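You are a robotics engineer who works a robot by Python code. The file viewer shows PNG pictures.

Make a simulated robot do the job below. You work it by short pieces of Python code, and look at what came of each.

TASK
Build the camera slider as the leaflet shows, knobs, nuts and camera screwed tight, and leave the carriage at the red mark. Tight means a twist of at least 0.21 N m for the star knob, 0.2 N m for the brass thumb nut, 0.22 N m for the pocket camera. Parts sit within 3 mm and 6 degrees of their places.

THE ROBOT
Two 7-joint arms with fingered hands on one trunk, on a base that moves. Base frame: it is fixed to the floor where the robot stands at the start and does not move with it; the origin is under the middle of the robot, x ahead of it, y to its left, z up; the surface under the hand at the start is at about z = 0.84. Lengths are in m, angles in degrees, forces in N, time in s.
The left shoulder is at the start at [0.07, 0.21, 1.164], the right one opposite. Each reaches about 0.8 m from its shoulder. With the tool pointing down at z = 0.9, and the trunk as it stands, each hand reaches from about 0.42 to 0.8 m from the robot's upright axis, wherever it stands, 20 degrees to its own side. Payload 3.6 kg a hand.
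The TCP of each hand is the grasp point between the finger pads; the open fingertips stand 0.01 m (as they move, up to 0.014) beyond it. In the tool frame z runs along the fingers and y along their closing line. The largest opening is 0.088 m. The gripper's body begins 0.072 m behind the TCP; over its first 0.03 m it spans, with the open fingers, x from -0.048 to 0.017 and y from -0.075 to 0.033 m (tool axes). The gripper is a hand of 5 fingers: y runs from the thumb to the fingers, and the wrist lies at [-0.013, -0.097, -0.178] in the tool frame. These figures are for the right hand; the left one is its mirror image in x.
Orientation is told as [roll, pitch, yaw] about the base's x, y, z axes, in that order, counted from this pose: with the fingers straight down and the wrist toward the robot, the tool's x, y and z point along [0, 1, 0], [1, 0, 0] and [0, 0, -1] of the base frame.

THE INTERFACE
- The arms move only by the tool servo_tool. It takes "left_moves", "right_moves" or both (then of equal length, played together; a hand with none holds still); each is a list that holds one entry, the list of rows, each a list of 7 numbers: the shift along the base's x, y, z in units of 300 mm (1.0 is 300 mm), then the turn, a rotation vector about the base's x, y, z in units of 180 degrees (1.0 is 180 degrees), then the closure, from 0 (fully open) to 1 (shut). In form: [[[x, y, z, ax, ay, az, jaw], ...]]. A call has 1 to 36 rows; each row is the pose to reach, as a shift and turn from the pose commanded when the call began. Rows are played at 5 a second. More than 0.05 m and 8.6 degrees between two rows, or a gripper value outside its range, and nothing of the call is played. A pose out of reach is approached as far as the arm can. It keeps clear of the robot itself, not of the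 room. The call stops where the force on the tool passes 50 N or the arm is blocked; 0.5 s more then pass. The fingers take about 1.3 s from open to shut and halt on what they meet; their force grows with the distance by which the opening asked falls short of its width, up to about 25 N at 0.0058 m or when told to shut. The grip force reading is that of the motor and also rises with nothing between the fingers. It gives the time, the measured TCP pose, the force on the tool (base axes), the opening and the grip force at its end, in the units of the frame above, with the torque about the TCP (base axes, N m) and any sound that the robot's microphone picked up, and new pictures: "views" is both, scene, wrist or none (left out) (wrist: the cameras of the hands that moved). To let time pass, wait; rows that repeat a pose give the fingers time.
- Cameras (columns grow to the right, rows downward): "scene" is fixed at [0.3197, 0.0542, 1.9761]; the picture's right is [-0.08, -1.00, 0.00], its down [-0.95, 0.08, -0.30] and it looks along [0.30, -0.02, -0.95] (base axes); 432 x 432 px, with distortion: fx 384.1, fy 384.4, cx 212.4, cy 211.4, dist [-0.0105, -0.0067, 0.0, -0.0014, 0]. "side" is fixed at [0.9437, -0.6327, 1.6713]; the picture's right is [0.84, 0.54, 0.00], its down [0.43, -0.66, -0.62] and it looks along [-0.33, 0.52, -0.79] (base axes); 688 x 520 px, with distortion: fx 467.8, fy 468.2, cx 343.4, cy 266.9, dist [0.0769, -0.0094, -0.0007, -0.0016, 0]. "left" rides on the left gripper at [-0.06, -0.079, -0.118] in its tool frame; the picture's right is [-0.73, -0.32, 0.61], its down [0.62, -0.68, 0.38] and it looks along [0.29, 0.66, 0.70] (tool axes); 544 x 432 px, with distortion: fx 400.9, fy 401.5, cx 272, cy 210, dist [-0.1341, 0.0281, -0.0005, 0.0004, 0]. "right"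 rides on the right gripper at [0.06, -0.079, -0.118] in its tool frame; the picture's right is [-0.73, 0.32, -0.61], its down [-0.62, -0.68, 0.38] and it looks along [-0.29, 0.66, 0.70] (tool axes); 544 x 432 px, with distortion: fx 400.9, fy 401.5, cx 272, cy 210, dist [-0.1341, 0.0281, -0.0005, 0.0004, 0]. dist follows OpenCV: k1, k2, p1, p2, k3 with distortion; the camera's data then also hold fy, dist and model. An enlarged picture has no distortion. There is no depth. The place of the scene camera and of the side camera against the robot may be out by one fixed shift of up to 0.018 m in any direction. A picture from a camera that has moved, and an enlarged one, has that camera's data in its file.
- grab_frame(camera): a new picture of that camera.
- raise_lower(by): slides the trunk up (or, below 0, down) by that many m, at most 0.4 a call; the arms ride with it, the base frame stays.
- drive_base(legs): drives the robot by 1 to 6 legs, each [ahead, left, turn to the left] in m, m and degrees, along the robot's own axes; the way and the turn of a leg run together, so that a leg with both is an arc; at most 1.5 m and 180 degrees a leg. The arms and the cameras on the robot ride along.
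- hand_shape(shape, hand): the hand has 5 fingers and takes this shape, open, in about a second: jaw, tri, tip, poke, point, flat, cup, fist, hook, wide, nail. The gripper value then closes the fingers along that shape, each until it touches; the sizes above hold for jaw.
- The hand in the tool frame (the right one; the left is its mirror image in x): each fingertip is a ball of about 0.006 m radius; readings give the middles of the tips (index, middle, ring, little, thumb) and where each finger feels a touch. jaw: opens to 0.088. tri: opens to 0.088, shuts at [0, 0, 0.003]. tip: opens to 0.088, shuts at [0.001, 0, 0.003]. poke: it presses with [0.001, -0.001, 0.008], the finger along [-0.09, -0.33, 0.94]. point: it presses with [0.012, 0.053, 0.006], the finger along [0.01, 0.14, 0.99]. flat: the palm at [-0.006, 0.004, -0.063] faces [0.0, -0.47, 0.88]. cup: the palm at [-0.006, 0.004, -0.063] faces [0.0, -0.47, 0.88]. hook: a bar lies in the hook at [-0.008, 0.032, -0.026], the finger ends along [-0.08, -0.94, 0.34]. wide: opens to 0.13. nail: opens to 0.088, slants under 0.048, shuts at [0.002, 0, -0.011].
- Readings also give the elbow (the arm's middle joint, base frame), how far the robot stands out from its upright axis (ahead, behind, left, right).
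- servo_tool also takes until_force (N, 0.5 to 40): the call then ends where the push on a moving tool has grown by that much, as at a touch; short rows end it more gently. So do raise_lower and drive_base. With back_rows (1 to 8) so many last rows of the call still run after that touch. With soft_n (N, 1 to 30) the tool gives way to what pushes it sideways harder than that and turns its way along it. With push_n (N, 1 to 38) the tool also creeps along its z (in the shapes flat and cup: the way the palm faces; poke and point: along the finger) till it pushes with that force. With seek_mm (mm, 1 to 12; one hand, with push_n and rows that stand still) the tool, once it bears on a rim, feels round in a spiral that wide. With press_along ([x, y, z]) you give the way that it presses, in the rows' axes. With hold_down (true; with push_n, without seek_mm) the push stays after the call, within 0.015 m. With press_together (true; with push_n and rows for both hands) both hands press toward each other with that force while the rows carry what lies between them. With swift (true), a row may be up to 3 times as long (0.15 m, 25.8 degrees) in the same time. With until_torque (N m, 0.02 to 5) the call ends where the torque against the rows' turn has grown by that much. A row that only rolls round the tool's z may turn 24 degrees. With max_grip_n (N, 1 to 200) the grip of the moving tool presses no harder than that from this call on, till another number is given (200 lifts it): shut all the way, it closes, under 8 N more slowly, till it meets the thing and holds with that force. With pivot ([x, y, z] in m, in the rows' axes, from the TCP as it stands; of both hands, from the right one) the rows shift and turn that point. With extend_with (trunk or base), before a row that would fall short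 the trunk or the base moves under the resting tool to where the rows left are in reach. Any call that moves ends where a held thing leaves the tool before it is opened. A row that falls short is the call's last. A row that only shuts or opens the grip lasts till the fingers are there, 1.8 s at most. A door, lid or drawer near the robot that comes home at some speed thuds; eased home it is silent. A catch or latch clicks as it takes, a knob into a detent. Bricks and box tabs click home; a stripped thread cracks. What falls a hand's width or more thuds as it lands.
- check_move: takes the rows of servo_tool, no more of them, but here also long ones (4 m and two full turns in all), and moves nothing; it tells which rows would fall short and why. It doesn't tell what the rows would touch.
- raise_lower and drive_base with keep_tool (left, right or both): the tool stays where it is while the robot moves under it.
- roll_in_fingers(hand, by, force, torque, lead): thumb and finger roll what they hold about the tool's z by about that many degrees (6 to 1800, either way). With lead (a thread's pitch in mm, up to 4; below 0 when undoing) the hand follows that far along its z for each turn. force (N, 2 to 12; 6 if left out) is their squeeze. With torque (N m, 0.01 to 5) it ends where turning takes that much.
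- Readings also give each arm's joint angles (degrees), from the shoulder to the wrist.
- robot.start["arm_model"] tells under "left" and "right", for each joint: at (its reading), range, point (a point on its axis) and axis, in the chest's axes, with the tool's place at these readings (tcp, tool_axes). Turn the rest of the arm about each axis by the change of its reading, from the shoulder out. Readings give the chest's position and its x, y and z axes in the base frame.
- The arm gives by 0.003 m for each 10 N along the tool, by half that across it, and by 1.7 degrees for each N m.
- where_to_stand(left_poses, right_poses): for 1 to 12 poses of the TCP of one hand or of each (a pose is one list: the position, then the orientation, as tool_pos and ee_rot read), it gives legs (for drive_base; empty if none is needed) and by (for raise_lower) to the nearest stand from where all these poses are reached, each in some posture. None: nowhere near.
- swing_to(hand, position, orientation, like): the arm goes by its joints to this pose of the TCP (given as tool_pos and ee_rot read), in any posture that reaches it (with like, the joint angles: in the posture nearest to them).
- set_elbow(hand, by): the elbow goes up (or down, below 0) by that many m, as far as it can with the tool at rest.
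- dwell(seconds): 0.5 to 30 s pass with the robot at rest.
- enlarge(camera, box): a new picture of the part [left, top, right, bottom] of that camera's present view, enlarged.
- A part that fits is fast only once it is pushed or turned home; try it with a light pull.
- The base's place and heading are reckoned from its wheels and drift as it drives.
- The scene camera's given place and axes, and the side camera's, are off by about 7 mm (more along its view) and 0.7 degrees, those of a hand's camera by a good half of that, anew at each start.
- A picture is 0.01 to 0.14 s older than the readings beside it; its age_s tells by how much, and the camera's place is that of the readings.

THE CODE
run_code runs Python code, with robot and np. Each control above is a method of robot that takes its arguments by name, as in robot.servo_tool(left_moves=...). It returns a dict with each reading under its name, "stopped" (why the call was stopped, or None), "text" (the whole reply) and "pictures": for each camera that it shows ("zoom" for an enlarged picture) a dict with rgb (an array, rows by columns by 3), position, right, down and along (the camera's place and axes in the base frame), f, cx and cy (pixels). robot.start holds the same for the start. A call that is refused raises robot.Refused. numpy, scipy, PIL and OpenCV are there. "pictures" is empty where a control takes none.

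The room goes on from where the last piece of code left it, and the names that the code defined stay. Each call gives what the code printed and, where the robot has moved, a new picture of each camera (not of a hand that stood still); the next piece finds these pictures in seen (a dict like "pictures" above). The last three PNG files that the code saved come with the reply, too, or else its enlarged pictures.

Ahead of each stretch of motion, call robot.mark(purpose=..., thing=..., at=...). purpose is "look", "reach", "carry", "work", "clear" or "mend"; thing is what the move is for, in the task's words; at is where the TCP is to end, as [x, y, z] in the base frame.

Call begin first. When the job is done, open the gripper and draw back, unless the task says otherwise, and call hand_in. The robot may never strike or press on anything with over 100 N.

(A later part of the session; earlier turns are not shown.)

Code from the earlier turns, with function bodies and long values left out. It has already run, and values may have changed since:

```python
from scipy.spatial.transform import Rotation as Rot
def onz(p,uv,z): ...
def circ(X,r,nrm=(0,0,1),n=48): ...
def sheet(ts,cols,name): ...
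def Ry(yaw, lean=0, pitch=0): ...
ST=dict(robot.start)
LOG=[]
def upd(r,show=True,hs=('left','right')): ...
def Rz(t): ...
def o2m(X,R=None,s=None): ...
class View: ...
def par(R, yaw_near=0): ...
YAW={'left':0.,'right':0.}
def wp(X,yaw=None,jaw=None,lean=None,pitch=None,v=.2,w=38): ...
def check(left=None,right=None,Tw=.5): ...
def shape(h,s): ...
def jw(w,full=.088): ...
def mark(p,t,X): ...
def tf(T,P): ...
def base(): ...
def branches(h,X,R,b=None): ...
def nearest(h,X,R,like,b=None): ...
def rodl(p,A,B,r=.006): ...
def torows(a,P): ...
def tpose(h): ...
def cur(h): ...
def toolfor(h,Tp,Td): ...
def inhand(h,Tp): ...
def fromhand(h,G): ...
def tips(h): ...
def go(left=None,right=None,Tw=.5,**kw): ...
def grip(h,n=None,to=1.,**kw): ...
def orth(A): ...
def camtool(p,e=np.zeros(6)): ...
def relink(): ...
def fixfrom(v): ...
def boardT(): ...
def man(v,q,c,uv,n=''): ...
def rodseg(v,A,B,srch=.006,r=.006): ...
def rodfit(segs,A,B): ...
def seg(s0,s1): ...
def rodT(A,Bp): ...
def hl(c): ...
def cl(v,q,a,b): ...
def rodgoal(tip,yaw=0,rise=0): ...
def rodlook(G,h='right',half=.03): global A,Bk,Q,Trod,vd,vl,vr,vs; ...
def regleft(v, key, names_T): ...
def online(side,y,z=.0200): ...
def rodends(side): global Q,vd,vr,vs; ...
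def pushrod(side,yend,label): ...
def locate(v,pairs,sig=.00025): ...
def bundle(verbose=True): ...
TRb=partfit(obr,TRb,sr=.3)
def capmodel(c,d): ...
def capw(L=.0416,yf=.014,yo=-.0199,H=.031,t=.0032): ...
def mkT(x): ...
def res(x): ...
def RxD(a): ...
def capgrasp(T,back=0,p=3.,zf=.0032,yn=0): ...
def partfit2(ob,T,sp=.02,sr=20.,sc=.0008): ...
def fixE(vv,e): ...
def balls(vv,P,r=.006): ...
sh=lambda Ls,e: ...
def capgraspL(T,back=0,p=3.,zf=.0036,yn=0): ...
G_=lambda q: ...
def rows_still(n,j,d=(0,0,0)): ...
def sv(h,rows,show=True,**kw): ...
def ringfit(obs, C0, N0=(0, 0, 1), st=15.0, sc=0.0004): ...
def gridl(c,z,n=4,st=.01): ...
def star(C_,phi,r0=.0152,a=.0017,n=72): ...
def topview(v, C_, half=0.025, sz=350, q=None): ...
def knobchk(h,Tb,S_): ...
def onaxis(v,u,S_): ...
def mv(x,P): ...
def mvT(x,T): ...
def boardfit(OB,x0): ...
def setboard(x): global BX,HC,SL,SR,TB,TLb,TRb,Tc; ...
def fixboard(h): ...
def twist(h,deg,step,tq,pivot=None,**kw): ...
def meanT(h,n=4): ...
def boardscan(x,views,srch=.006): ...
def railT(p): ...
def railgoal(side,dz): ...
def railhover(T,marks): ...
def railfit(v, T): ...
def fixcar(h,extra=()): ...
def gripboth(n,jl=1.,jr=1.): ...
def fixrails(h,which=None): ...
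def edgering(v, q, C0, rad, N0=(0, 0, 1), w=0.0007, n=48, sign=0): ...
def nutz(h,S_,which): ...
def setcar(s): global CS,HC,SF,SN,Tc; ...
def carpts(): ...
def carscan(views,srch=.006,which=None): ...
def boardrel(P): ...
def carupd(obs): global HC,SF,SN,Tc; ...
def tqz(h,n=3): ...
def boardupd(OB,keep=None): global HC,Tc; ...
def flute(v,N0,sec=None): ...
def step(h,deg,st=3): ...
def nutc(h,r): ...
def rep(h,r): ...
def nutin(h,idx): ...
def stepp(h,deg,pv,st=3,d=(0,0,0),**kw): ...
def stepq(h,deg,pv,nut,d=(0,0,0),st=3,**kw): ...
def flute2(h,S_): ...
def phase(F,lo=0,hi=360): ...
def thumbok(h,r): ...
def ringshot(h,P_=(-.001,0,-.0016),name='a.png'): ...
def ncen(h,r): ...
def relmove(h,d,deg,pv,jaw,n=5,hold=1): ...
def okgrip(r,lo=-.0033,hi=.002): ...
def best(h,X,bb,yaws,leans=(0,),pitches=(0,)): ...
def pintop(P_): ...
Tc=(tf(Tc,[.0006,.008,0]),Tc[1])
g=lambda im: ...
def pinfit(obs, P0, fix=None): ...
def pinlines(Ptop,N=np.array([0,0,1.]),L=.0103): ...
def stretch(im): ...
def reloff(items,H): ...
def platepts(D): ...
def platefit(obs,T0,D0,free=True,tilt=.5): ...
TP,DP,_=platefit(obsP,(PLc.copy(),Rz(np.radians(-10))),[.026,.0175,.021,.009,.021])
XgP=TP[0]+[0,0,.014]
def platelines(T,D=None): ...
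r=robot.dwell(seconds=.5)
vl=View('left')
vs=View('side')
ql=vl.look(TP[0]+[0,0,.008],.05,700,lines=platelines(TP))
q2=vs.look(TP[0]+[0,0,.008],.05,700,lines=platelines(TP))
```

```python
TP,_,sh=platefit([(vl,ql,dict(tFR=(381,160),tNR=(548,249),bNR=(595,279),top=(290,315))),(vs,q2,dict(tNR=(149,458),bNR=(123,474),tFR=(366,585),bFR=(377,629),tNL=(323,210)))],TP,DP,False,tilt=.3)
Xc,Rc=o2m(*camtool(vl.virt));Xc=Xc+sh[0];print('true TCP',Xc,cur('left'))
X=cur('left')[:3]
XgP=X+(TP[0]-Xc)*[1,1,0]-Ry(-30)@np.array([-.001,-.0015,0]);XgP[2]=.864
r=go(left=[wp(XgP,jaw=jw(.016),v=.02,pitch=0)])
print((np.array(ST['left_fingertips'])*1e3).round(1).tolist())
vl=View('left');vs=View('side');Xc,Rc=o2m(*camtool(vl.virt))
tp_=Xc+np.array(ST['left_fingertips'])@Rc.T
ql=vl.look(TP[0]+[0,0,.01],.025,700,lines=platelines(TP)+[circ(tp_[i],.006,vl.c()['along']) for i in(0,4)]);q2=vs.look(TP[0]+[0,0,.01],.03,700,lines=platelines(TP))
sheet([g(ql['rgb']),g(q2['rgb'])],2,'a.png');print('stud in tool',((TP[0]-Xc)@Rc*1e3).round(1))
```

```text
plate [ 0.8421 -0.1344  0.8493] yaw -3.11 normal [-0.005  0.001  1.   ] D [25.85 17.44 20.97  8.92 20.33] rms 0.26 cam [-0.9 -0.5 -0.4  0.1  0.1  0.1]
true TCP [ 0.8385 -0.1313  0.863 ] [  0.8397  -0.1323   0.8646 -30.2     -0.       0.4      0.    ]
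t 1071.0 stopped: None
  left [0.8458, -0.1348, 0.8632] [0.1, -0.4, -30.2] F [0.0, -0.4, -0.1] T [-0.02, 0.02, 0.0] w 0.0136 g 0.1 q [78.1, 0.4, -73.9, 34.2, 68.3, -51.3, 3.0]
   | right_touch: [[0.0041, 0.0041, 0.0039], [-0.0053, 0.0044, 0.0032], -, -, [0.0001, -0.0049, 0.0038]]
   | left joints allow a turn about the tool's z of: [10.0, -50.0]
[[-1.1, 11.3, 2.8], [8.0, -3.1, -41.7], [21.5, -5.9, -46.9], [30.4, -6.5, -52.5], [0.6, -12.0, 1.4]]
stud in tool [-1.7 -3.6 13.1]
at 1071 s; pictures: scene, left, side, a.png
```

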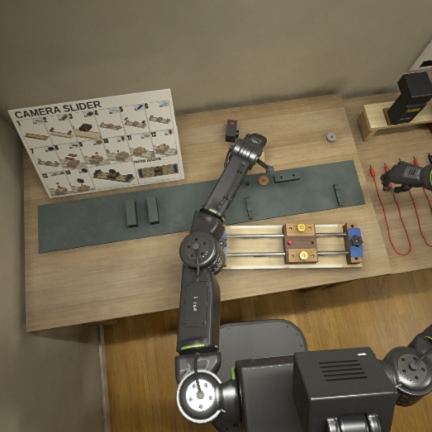

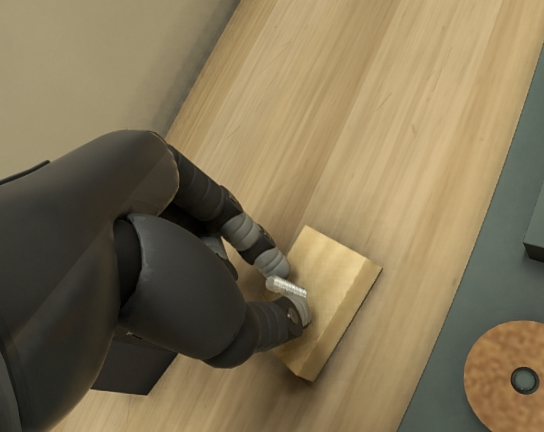

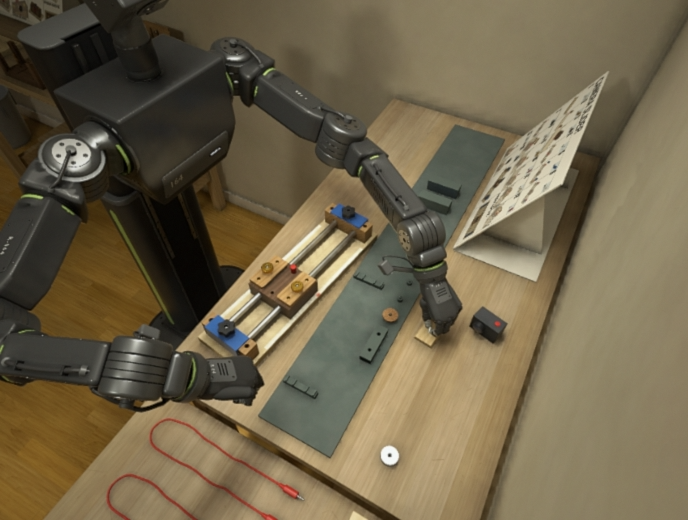

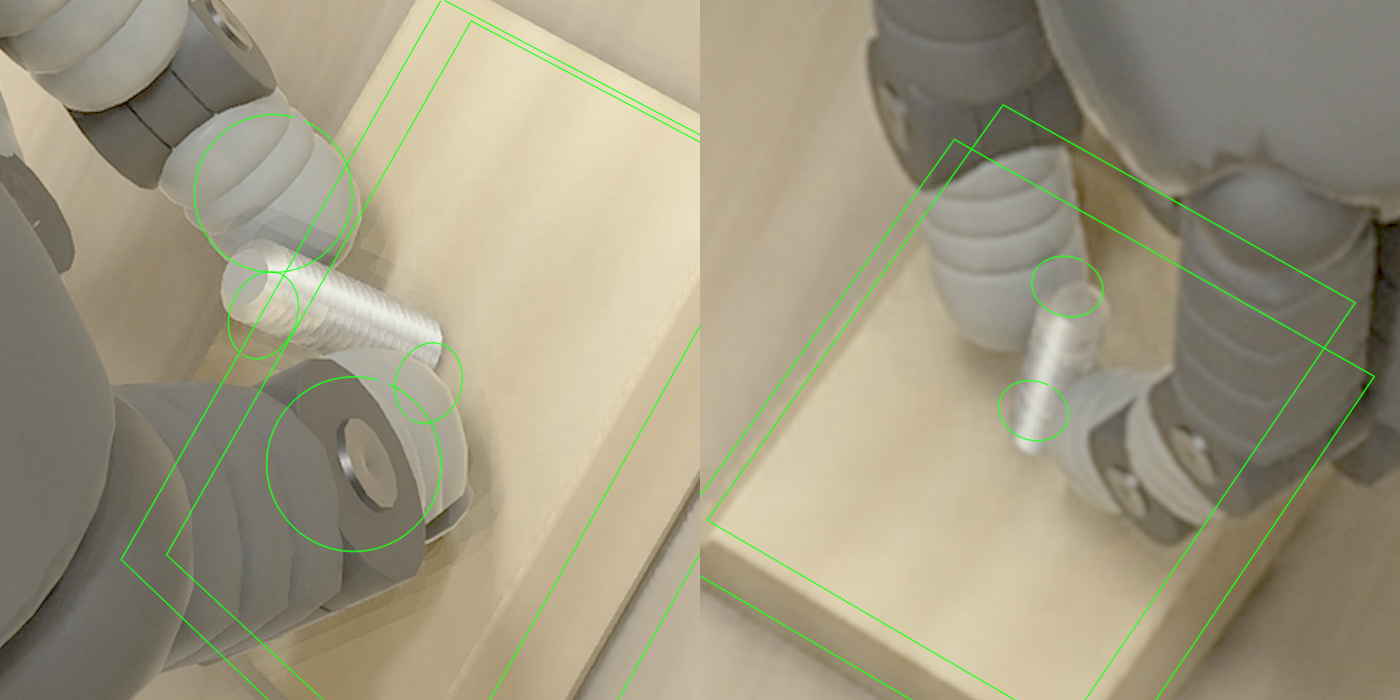

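```python
ql=vl.look(TP[0]+[0,0,.006],.042,700,lines=platelines(TP));q2=vs.look(TP[0]+[0,0,.006],.045,700,lines=platelines(TP))
sheet([g(ql['rgb']),g(q2['rgb'])],2,'a.png')
```

```text
at 1071 s; pictures: a.png
```

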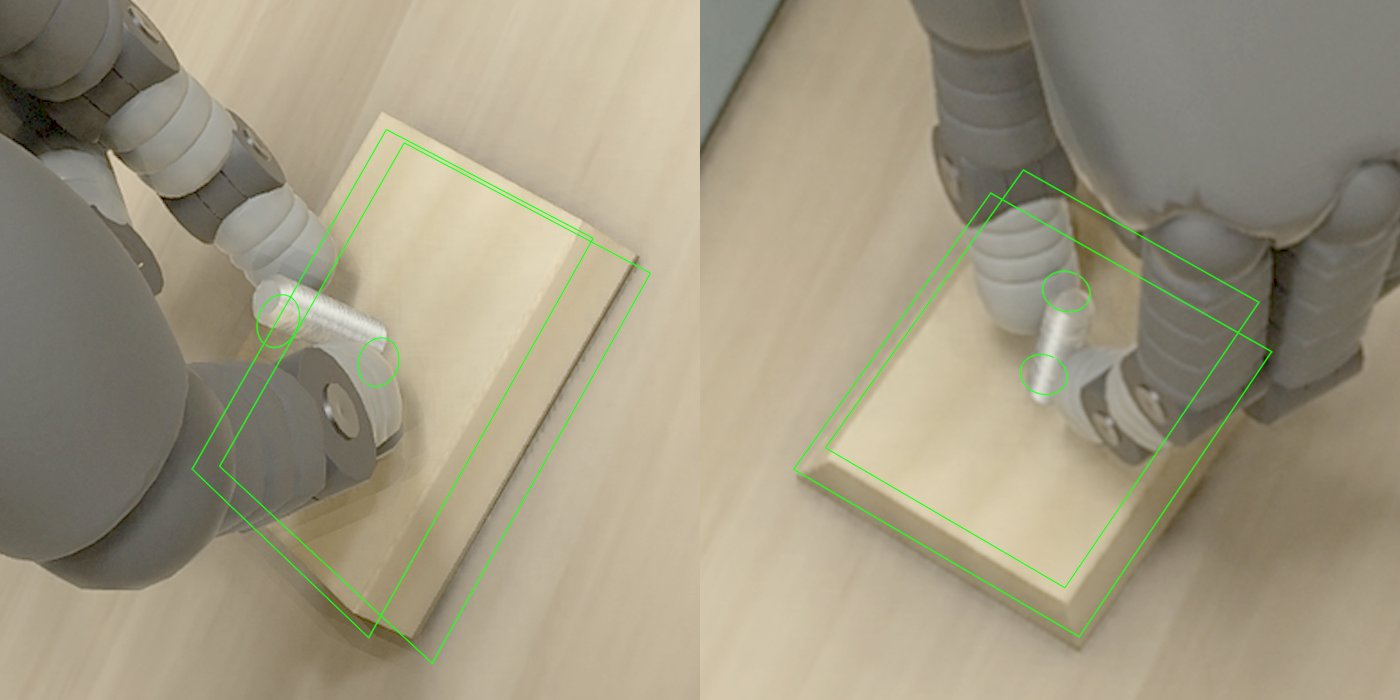

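```python
TP,_,sh=platefit([(vl,ql,dict(tFR=(382,112),tNR=(583,222),bNR=(639,257),bNL=(413,640),tNL=(355,610),top=(271,300))),(vs,q2,dict(tNR=(128,463),bNR=(97,477),tFR=(367,602),bFR=(380,651),top=(371,302)))],TP,DP,False,tilt=5)
Xc,Rc=o2m(*camtool(vl.virt));Xc=Xc+sh[0]
print('stud base in tool',((TP[0]-Xc)@Rc*1e3).round(1),'top',((tf(TP,[0,0,DP[4]])-Xc)@Rc*1e3).round(1))
for L in LOG[-3:]: print(L.get('left_fingertips'))
print([ (L['t'],np.round(np.array(L['left_touch'][0])*1e3,1).tolist(),np.round(np.array(L['left_touch'][4])*1e3,1).tolist(),L['left_grip_width']) for L in LOG if L.get('left_shape')=='tip' and L.get('left_touch') and L['left_touch'][0] and L['left_touch'][4]][::8][:14])
```

```text
plate [ 0.8438 -0.1361  0.8499] yaw -4.13 normal [-0.012 -0.008  1.   ] D [25.85 17.44 20.97  8.92 20.33] rms 0.2 cam [-0.7 -0.2  0.2  0.1  0.  -0. ]
stud base in tool [-1.9 -0.8 12.7] top [-2.1 -0.8 -7.6]
[[-0.0067, 0.0018, 0.0025], [0.0086, 0.0006, 0.0012], [0.0215, -0.0063, -0.0512], [0.0307, -0.0061, -0.0552], [-0.0012, -0.0018, 0.0016]]
[[-0.0022, 0.0458, 0.0031], [0.0069, -0.0036, -0.0374], [0.021, -0.0062, -0.0481], [0.0313, -0.0064, -0.0551], [0.0, -0.047, 0.0015]]
[[-0.0011, 0.0113, 0.0028], [0.008, -0.0031, -0.0417], [0.0215, -0.0059, -0.0469], [0.0304, -0.0065, -0.0525], [0.0006, -0.012, 0.0014]]
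[(337.7, [-0.7, 15.5, 2.7], [-0.7, -16.0, 3.0], 0.0252), (703.9, [0.5, 15.3, 3.6], [0.6, -14.8, 3.3], 0.0253), (735.4, [1.5, 14.8, 3.3], [1.1, -14.7, 2.3], 0.0253), (753.0, [0.9, 13.7, 2.5], [1.3, -14.5, 2.1], 0.0237), (872.1, [0.2, 11.0, 4.4], [-0.1, -13.4, 3.1], 0.0165)]
at 1071 s; pictures: none, as the robot has not moved
```

```python
X=cur('left')[:3]
r=go(left=[wp(X+Ry(-30)@np.array([-.0013,0,-.0008]),v=.01,lean=0,pitch=0)])
r=grip('left',8)
vl=View('left');vs=View('side')
ql=vl.look(TP[0]+[0,0,.006],.042,700,lines=platelines(TP));q2=vs.look(TP[0]+[0,0,.006],.045,700,lines=platelines(TP))
sheet([g(ql['rgb']),g(q2['rgb'])],2,'a.png')
```

```text
t 1072.0 stopped: None
  left [0.8441, -0.1362, 0.863] [-0.2, 0.2, -30.1] F [0.4, -0.5, -0.8] T [0.01, -0.01, 0.03] w 0.0153 g 0.1 q [78.3, -0.1, -73.7, 33.2, 68.7, -51.9, 2.5]
   | right_touch: [[0.0049, 0.0031, 0.0042], [-0.0052, 0.0038, 0.0042], -, -, [0.0003, -0.0062, 0.0026]]
   | left joints allow a turn about the tool's z of: [10.0, -50.0]
t 1073.6 stopped: None
  left [0.8443, -0.1365, 0.8632] [-0.1, 0.2, -30.2] F [-0.3, 0.4, -0.3] T [0.02, 0.0, 0.04] w 0.0003 g 3.7 q [78.3, -0.2, -73.7, 33.1, 68.7, -51.9, 2.4]
   | left_mean force: [-0.22, -0.07, 0.12]
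   | left_touch: [[0.001, 0.0038, 0.0036], -, -, -, [0.0011, -0.0023, 0.0026]]
   | right_mean force: [0.07, -0.18, -0.01]
   | right_touch: [[0.004, 0.0035, 0.0036], [-0.0068, 0.0041, 0.0043], -, -, [-0.0015, -0.006, 0.0027]]
   | left joints allow a turn about the tool's z of: [10.0, -50.0]
   tips [[-0.0011, 0.0077, 0.0043], [0.0071, -0.0035, -0.0446], [0.0205, -0.0062, -0.0507], [0.0299, -0.0066, -0.0563], [0.0007, -0.0064, 0.0031]]
at 1074 s; pictures: scene, left, side, a.png
```

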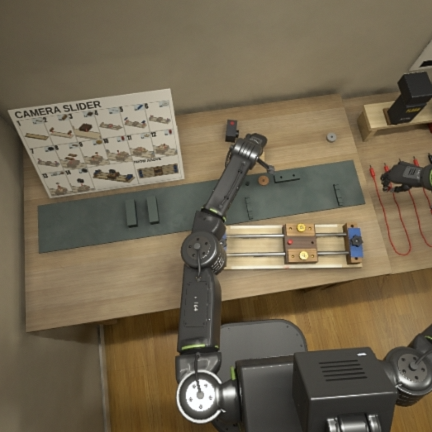

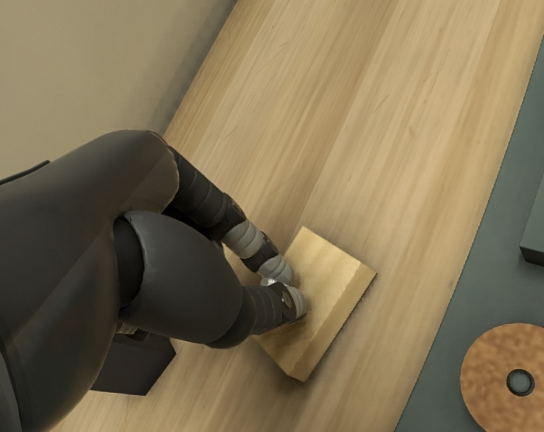

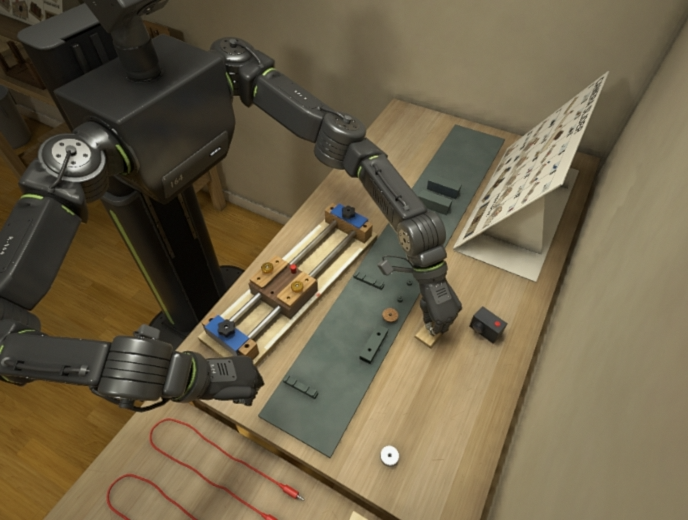

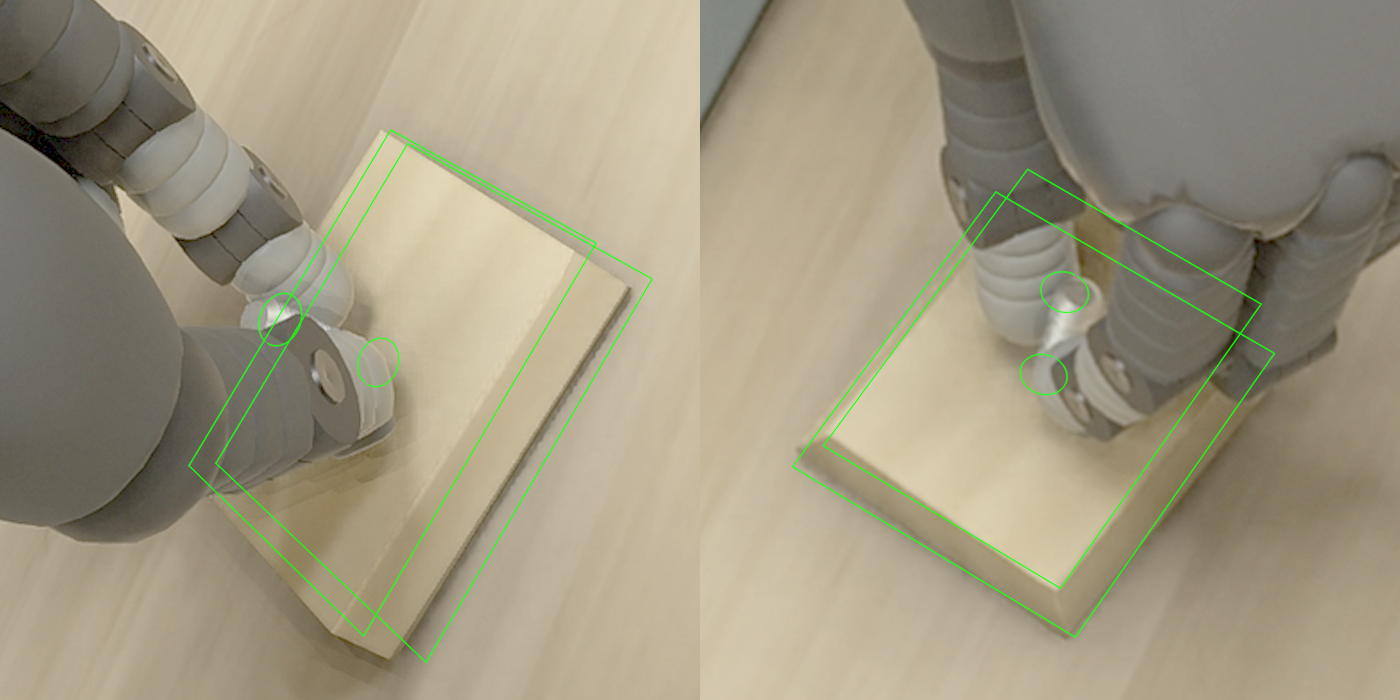

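```python
X=cur('left')[:3]
mark('carry','dovetail plate',tf(Tc,[0,0,.023]))
r=go(left=[wp(X+[0,0,.015],v=.04)])
print(r.get('left_touch'),(np.array(ST['left_fingertips'])[[0,4]]*1e3).round(1).tolist())
vl=View('left');vs=View('side');T2=(TP[0]+[0,0,.015],TP[1])
ql=vl.look(T2[0]+[0,0,.003],.042,700,lines=platelines(T2));q2=vs.look(T2[0]+[0,0,.003],.045,700,lines=platelines(T2))
sheet([g(ql['rgb']),g(q2['rgb'])],2,'a.png')
```

```text
t 1074.9 stopped: None
  left [0.8452, -0.1366, 0.8776] [-0.1, 0.2, -30.2] F [-0.1, -0.7, -0.9] T [0.03, 0.0, 0.01] w 0.0003 g 4.1 q [79.5, 0.3, -73.3, 34.4, 68.6, -53.4, 3.1]
   | left_touch: [[0.0013, 0.0043, 0.0047], -, -, -, [0.0015, -0.0021, 0.0032]]
   | right_touch: [[0.0036, 0.0029, 0.0038], [-0.0063, 0.0044, 0.0047], -, -, [-0.0011, -0.006, 0.0034]]
   | left joints allow a turn about the tool's z of: [10.0, -50.0]
[[0.0013, 0.0043, 0.0047], None, None, None, [0.0015, -0.0021, 0.0032]] [[-0.4, 6.8, 4.2], [0.7, -6.4, 3.1]]
at 1075 s; pictures: scene, left, side, a.png
```

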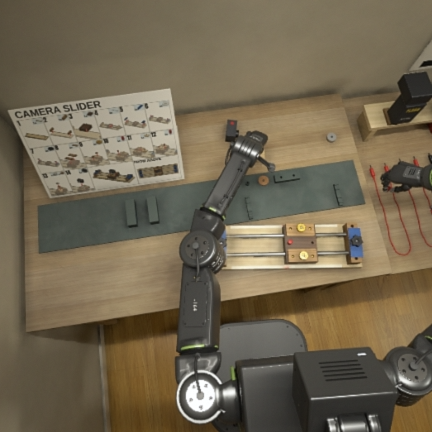

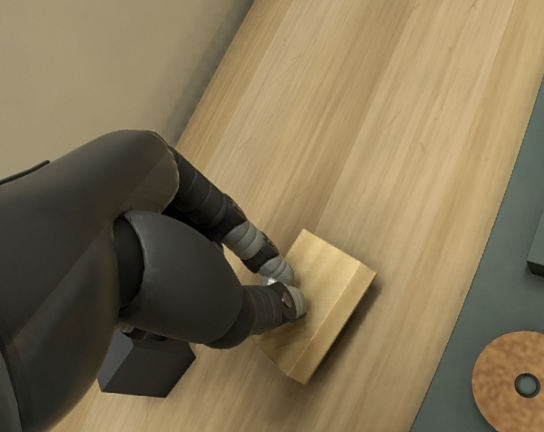

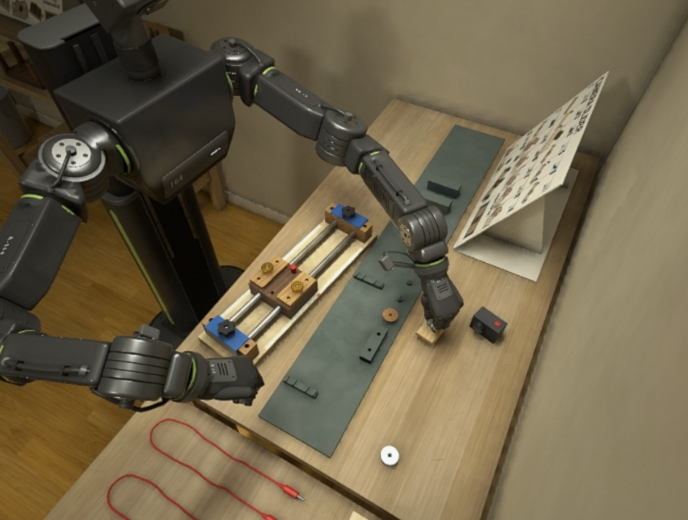

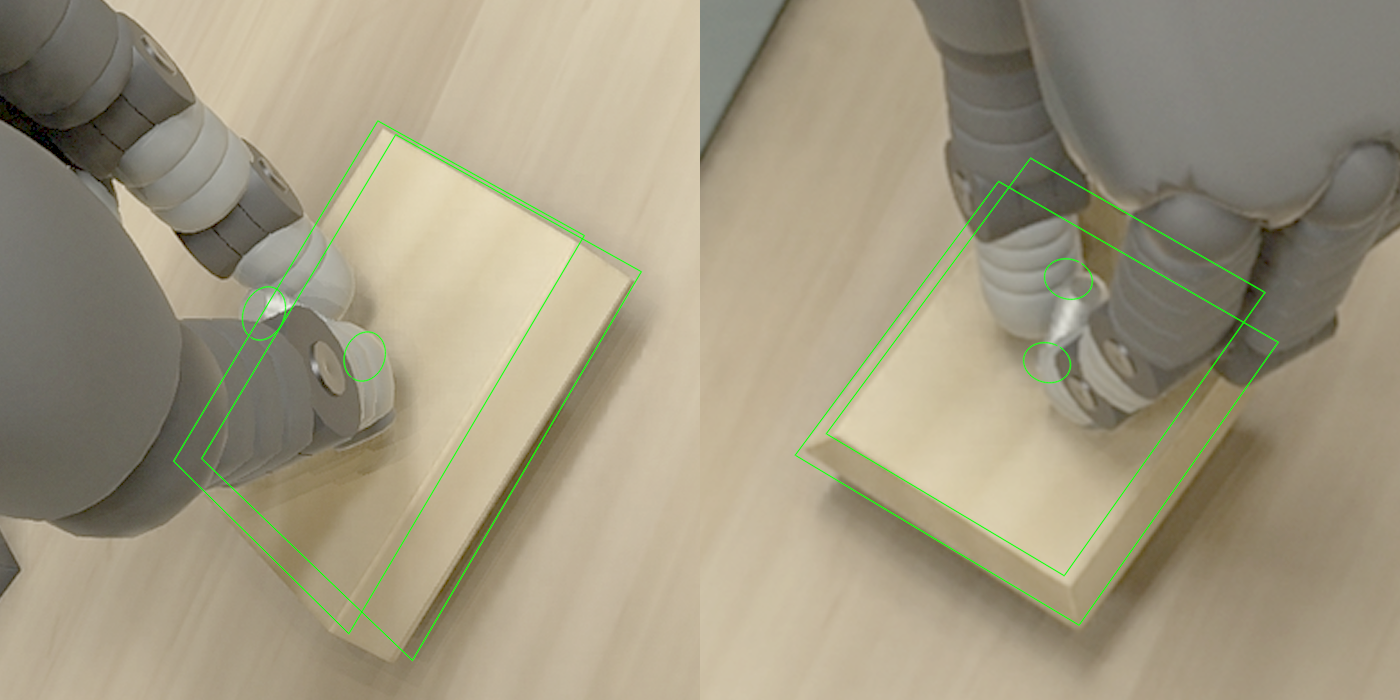

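```python
T2,_,sh=platefit([(vl,ql,dict(tFR=(384,127),tNR=(577,243),bNR=(633,281),bNL=(393,662),tNL=(330,628))),(vs,q2,dict(tNR=(135,434),bNR=(103,450),tFR=(370,588),bFR=(381,626)))],T2,DP,False,tilt=6)
Xc,Rc=o2m(*camtool(vl.virt));Xc=Xc+sh[0]
GP=(Rc.T@(T2[0]-Xc),Rc.T@T2[1]);print(GP[0]*1e3, Xc, cur('left'))
vc=View('scene')
print(carscan((vc,vs),.003,which=(1,2,3,4,5)))
```

```text
plate [ 0.845  -0.1352  0.864 ] yaw -4.82 normal [ 0.034 -0.056  0.998] D [25.85 17.44 20.97  8.92 20.33] rms 0.2 cam [-0.2  0.4  0.2  0.  -0.1 -0. ]
[ 0.7269  0.193  12.9704] [ 0.8445 -0.1357  0.877 ] [  0.8448  -0.1364   0.8781 -30.2     -0.1      0.2      1.    ]
[('scene', 1, array([ 0.1, -0.4]), np.float32(2.5)), ('scene', 2, array([0.3, 0.1]), np.float32(3.3)), ('scene', 3, array([-0.4,  0.2]), np.float32(3.8)), ('scene', 4, array([0.1, 0. ]), np.float32(3.7)), ('scene', 5, array([ 0. , -0.1]), np.float32(3.7)), ('side', 1, array([ 0.3, -0.6]), np.float32(2.7)), ('side', 2, array([ 0.9, -0.3]), np.float32(3.2)), ('side', 3, array([-0.1, -0.1]), np.float32(3.2)), ('side', 4, array([ 0.4, -0.3]), np.float32(3.2)), ('side', 5, array([ 0.4, -0.3]), np.float32(3.3))]
at 1075 s; pictures: c.png
```

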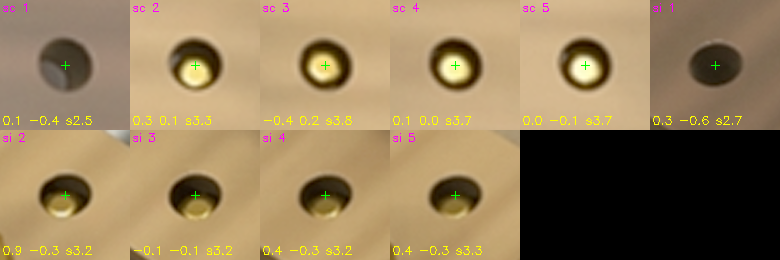

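```python
def lips(T=None):
    T=Tc if T is None else T
    return [np.array([tf(T,[s*.019,y,.0098]) for y in(-.041,.041)]) for s in(1,-1)]+[np.array([tf(T,[x,-.045,0]) for x in(-.05,.05)])]+[np.array([tf(T,[s*.0225,-.041,0]),tf(T,[s*.019,-.041,.0098])]) for s in(1,-1)]
qa=vc.look(tf(Tc,[0,-.01,.005]),.05,800,lines=lips());qb=vs.look(tf(Tc,[0,-.025,.005]),.04,800,lines=lips())
sheet([g(qa['rgb']),g(qb['rgb'])],2,'a.png')
```

```text
at 1075 s; pictures: a.png
```

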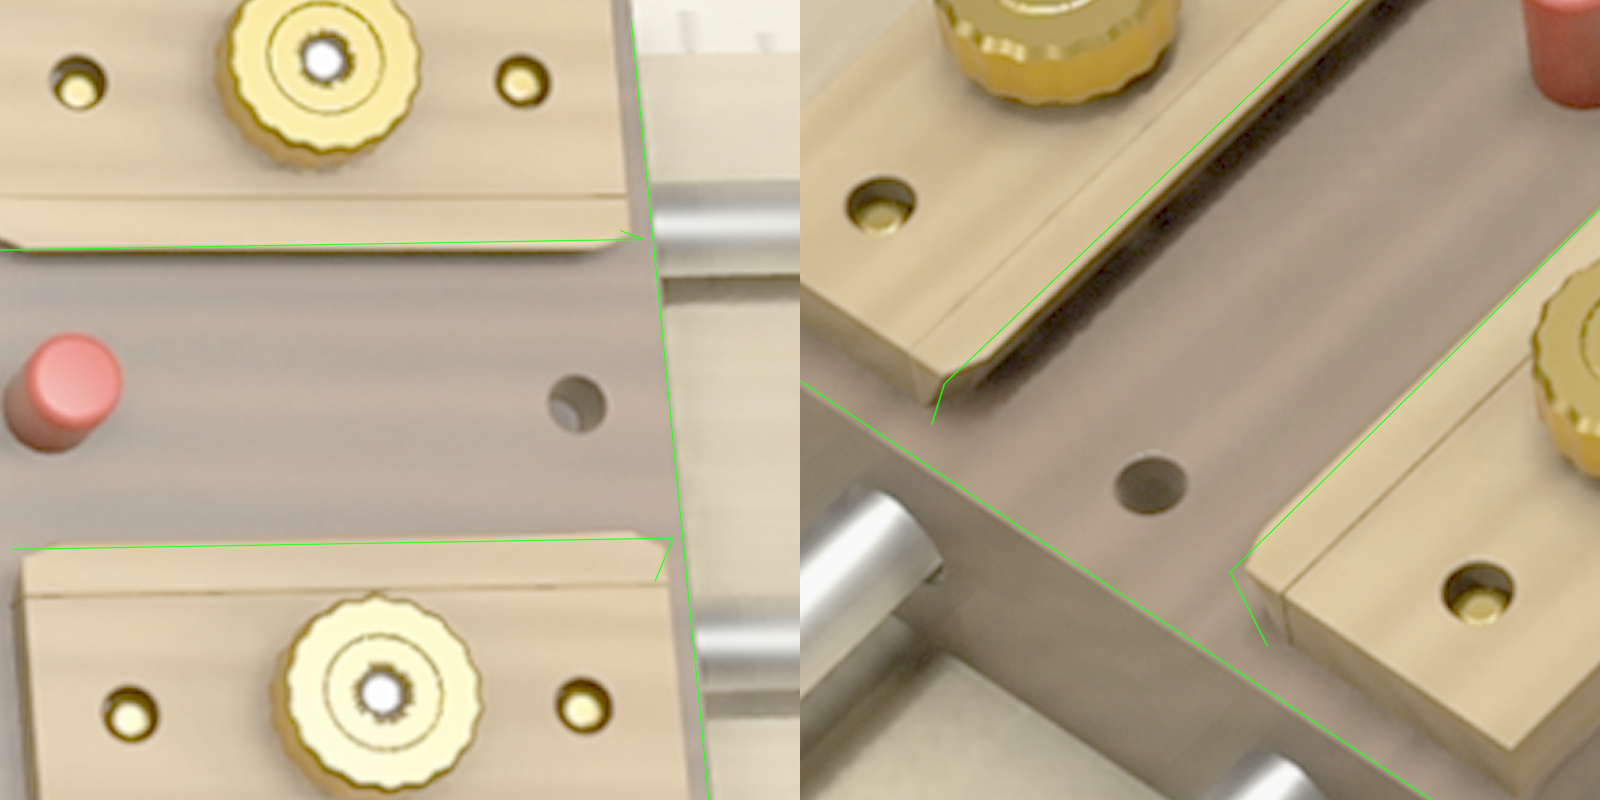

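```python
def hand_for(G,Td,h):
    R=Td[1]@G[1].T;X=Td[0]-R@G[0];p=par(R,YAW[h]);return X,dict(yaw=p[0],lean=p[1],pitch=p[2])
Te=(tf(Tc,[0,-.074,.009+.003]),Tc[1]);Xe,oe=hand_for(GP,Te,'left');print(Xe,oe)
X=cur('left')[:3]
W=[wp(X+[-.015,-.005,.045],v=.12),wp([.74,-.2,.96],**oe,v=.18),wp(Xe+[.015,-.006,.04],v=.18),wp(Xe+[0,0,.014],v=.08),wp(Xe,v=.04)]
check(left=W)
r=go(left=W)
print(r.get('left_touch'),(np.array(ST['left_fingertips'])[[0,4]]*1e3).round(1).tolist(),ST['left_elbow'])
vl=View('left');vs=View('side');vr=View('right');vc=View('scene')
Xc,Rc=o2m(*camtool(vl.virt));T2=(Xc+Rc@GP[0],Rc@GP[1])
ql=vl.look(T2[0]+[0,.01,0],.05,800,lines=platelines(T2)+lips());q2=vs.look(T2[0]+[0,.01,0],.05,800,lines=platelines(T2)+lips())
sheet([g(ql['rgb']),g(q2['rgb'])],2,'a.png')
```

```text
[ 0.5379 -0.2941  0.922 ] {'yaw': np.float64(-29.423352135747116), 'lean': np.float64(-1.9280064534910133), 'pitch': np.float64(-3.0334936870236)}
18 rows: every row is in reach
left fingertips at the last pose, as now bent (base frame): [[0.543, -0.299, 0.919], [0.537, -0.284, 0.968], [0.542, -0.27, 0.973], [0.545, -0.262, 0.978], [0.532, -0.291, 0.919]]
t 1079.6 stopped: None
  left [0.5378, -0.2942, 0.9216] [-1.8, -3.1, -29.2] F [-1.2, 0.3, 0.4] T [0.02, 0.04, -0.02] w 0.0032 g 3.3 q [99.1, -0.1, -101.4, 107.9, 53.6, -70.1, 90.5]
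   | left_touch: [[0.0, 0.0027, 0.0039], -, -, -, [0.0001, -0.0029, 0.0024]]
   | right_touch: [[0.0041, 0.0023, 0.0044], [-0.0061, 0.0036, 0.0036], -, -, [-0.0009, -0.0055, 0.0036]]
   | left joints allow a turn about the tool's z of: [130.0, -50.0]
[[0.0, 0.0027, 0.0039], None, None, None, [0.0001, -0.0029, 0.0024]] [[-1.1, 7.2, 3.7], [-1.1, -7.0, 1.8]] [0.5009, 0.056, 1.1613]
at 1080 s; pictures: scene, left, side, a.png
```

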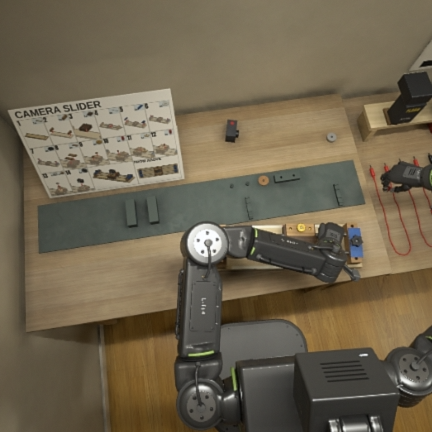

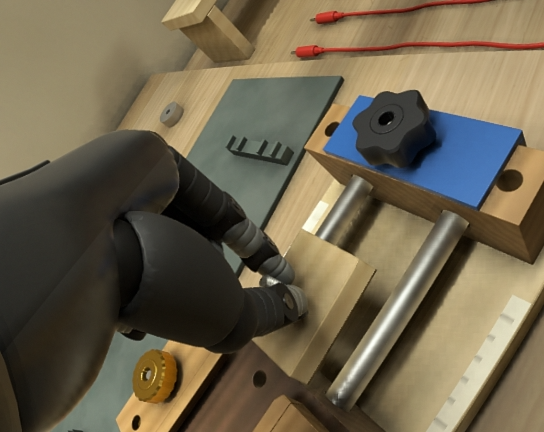

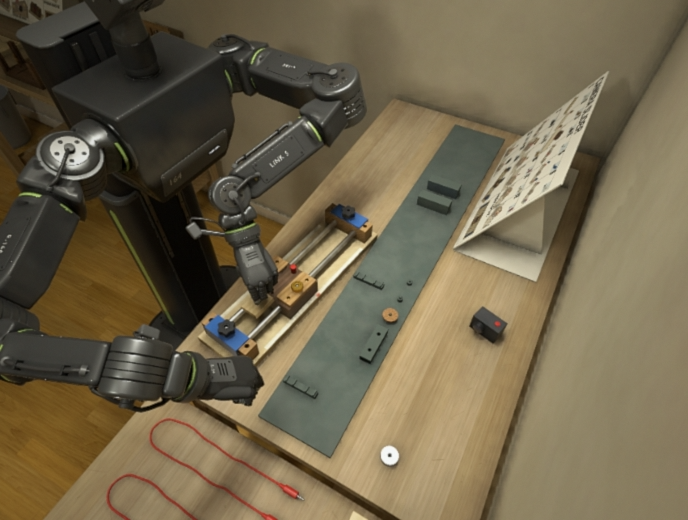

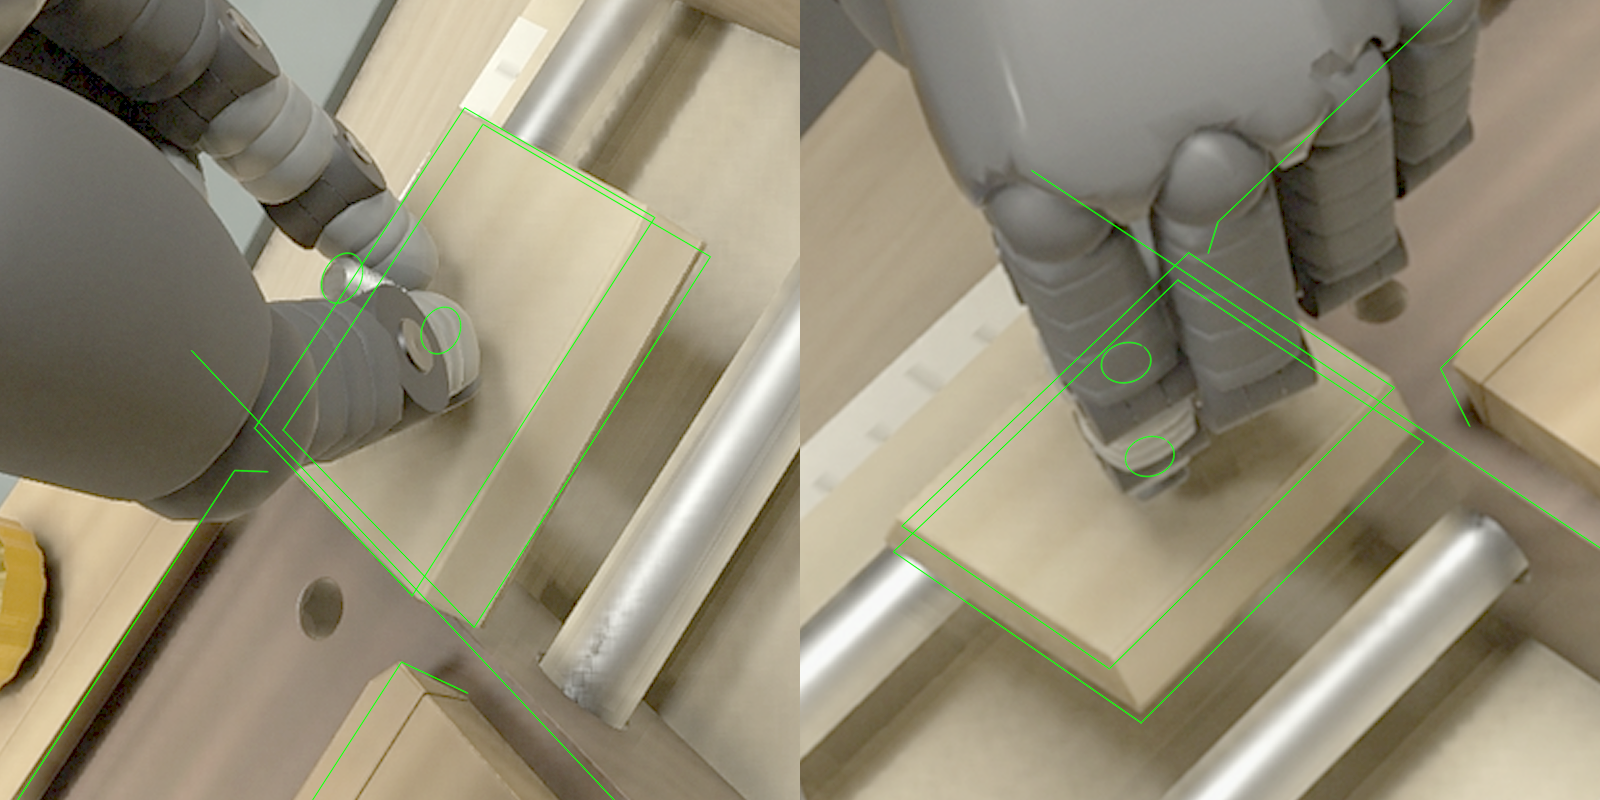

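```python
cp=carpts()
P_=[(cp[1]+Tc[1]@[.0002,-.0005,0],.0035),(cp[2]+Tc[1]@[.0005,-.0001,0],.0035),(tf(TRb,[-.047,0,0]),.0045),(tf(TRb,[.047,0,0]),.0045)]
fs=[(p,vl.fit(p,r_,.003)) for p,r_ in P_ if vl.inside(p,6)];print([(round(f[2],1),((onz(vl.c(),f[0],p[2])-p)*1e3).round(1)) for p,f in fs])
T3,_,sh=platefit([(vl,ql,dict(tFR=(460,105),tNR=(648,207),bNR=(707,243),bNL=(482,629),tNL=(419,598))),(vs,q2,dict(tNR=(98,522),bNR=(85,545),tFR=(311,659),bFR=(339,711),tFL=(594,389),bFL=(620,440)))],T2,DP,False,tilt=6)
def relc(T): 
    R_=Tc[1].T@T[1];print('rel pos mm',((T[0]-Tc[0])@Tc[1]*1e3).round(2),'rotvec deg',np.degrees(Rot.from_matrix(R_).as_rotvec()).round(2))
relc(T3);print(sh*1e3)
```

```text
[(np.float32(1.6), array([ 1.2, -0.6,  0. ])), (np.float32(3.4), array([ 0.9, -0.7,  0. ])), (np.float32(2.0), array([ 0.9, -0.5,  0. ])), (np.float32(2.1), array([ 0.9, -0.4,  0. ]))]
plate [ 0.539  -0.294   0.9102] yaw -3.06 normal [0.022 0.04  0.999] D [25.85 17.44 20.97  8.92 20.33] rms 0.24 cam [ 0.4  0.2 -0.1 -0.1 -0.   0. ]
rel pos mm [  0.16 -73.71  13.17] rotvec deg [-2.42  1.12  1.19]
[[ 0.3958  0.1568 -0.115 ]
 [-0.0556 -0.0221  0.016 ]]
at 1080 s; pictures: 2245_zoom.png, 2246_zoom.png, 2247_zoom.png
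```

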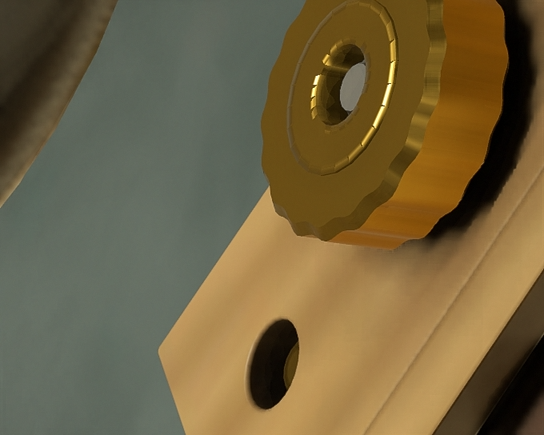

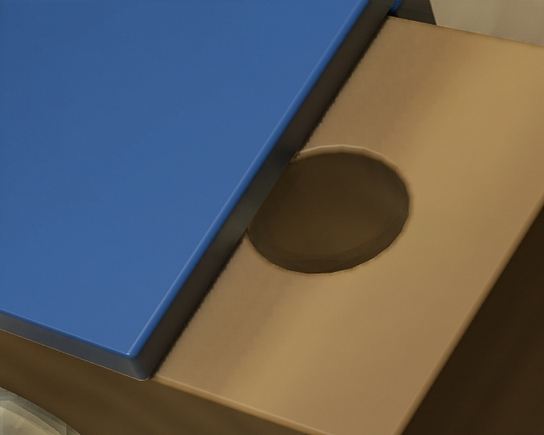

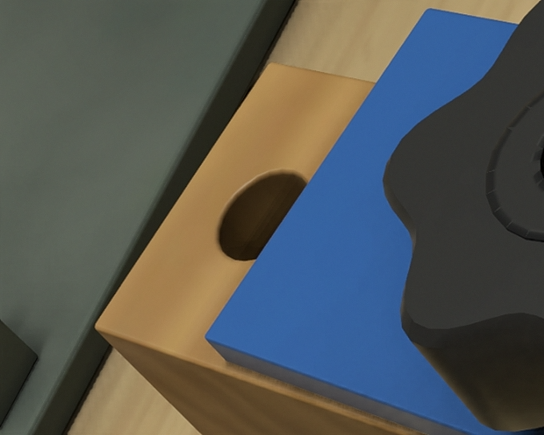

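```python
locate(vl,[(p,f[0]) for p,f in fs])
ql2=vl.look(T2[0]+[0,.005,0],.042,900,lines=platelines(T3));q22=vs.look(T2[0]+[0,.005,0],.045,900,lines=platelines(T3))
sheet([g(ql2['clean']),g(q22['clean'])],2,'a.png');sheet([g(ql2['rgb']),g(q22['rgb'])],2,'b.png')
```

```text
res mm [[0.16, 0.13], [-0.06, 0.07], [-0.15, -0.02], [0.08, -0.12]]
left true-read [-0.5  0.8  0.8] true [ 0.5373 -0.2934  0.9224]
at 1080 s; pictures: a.png, b.png
```

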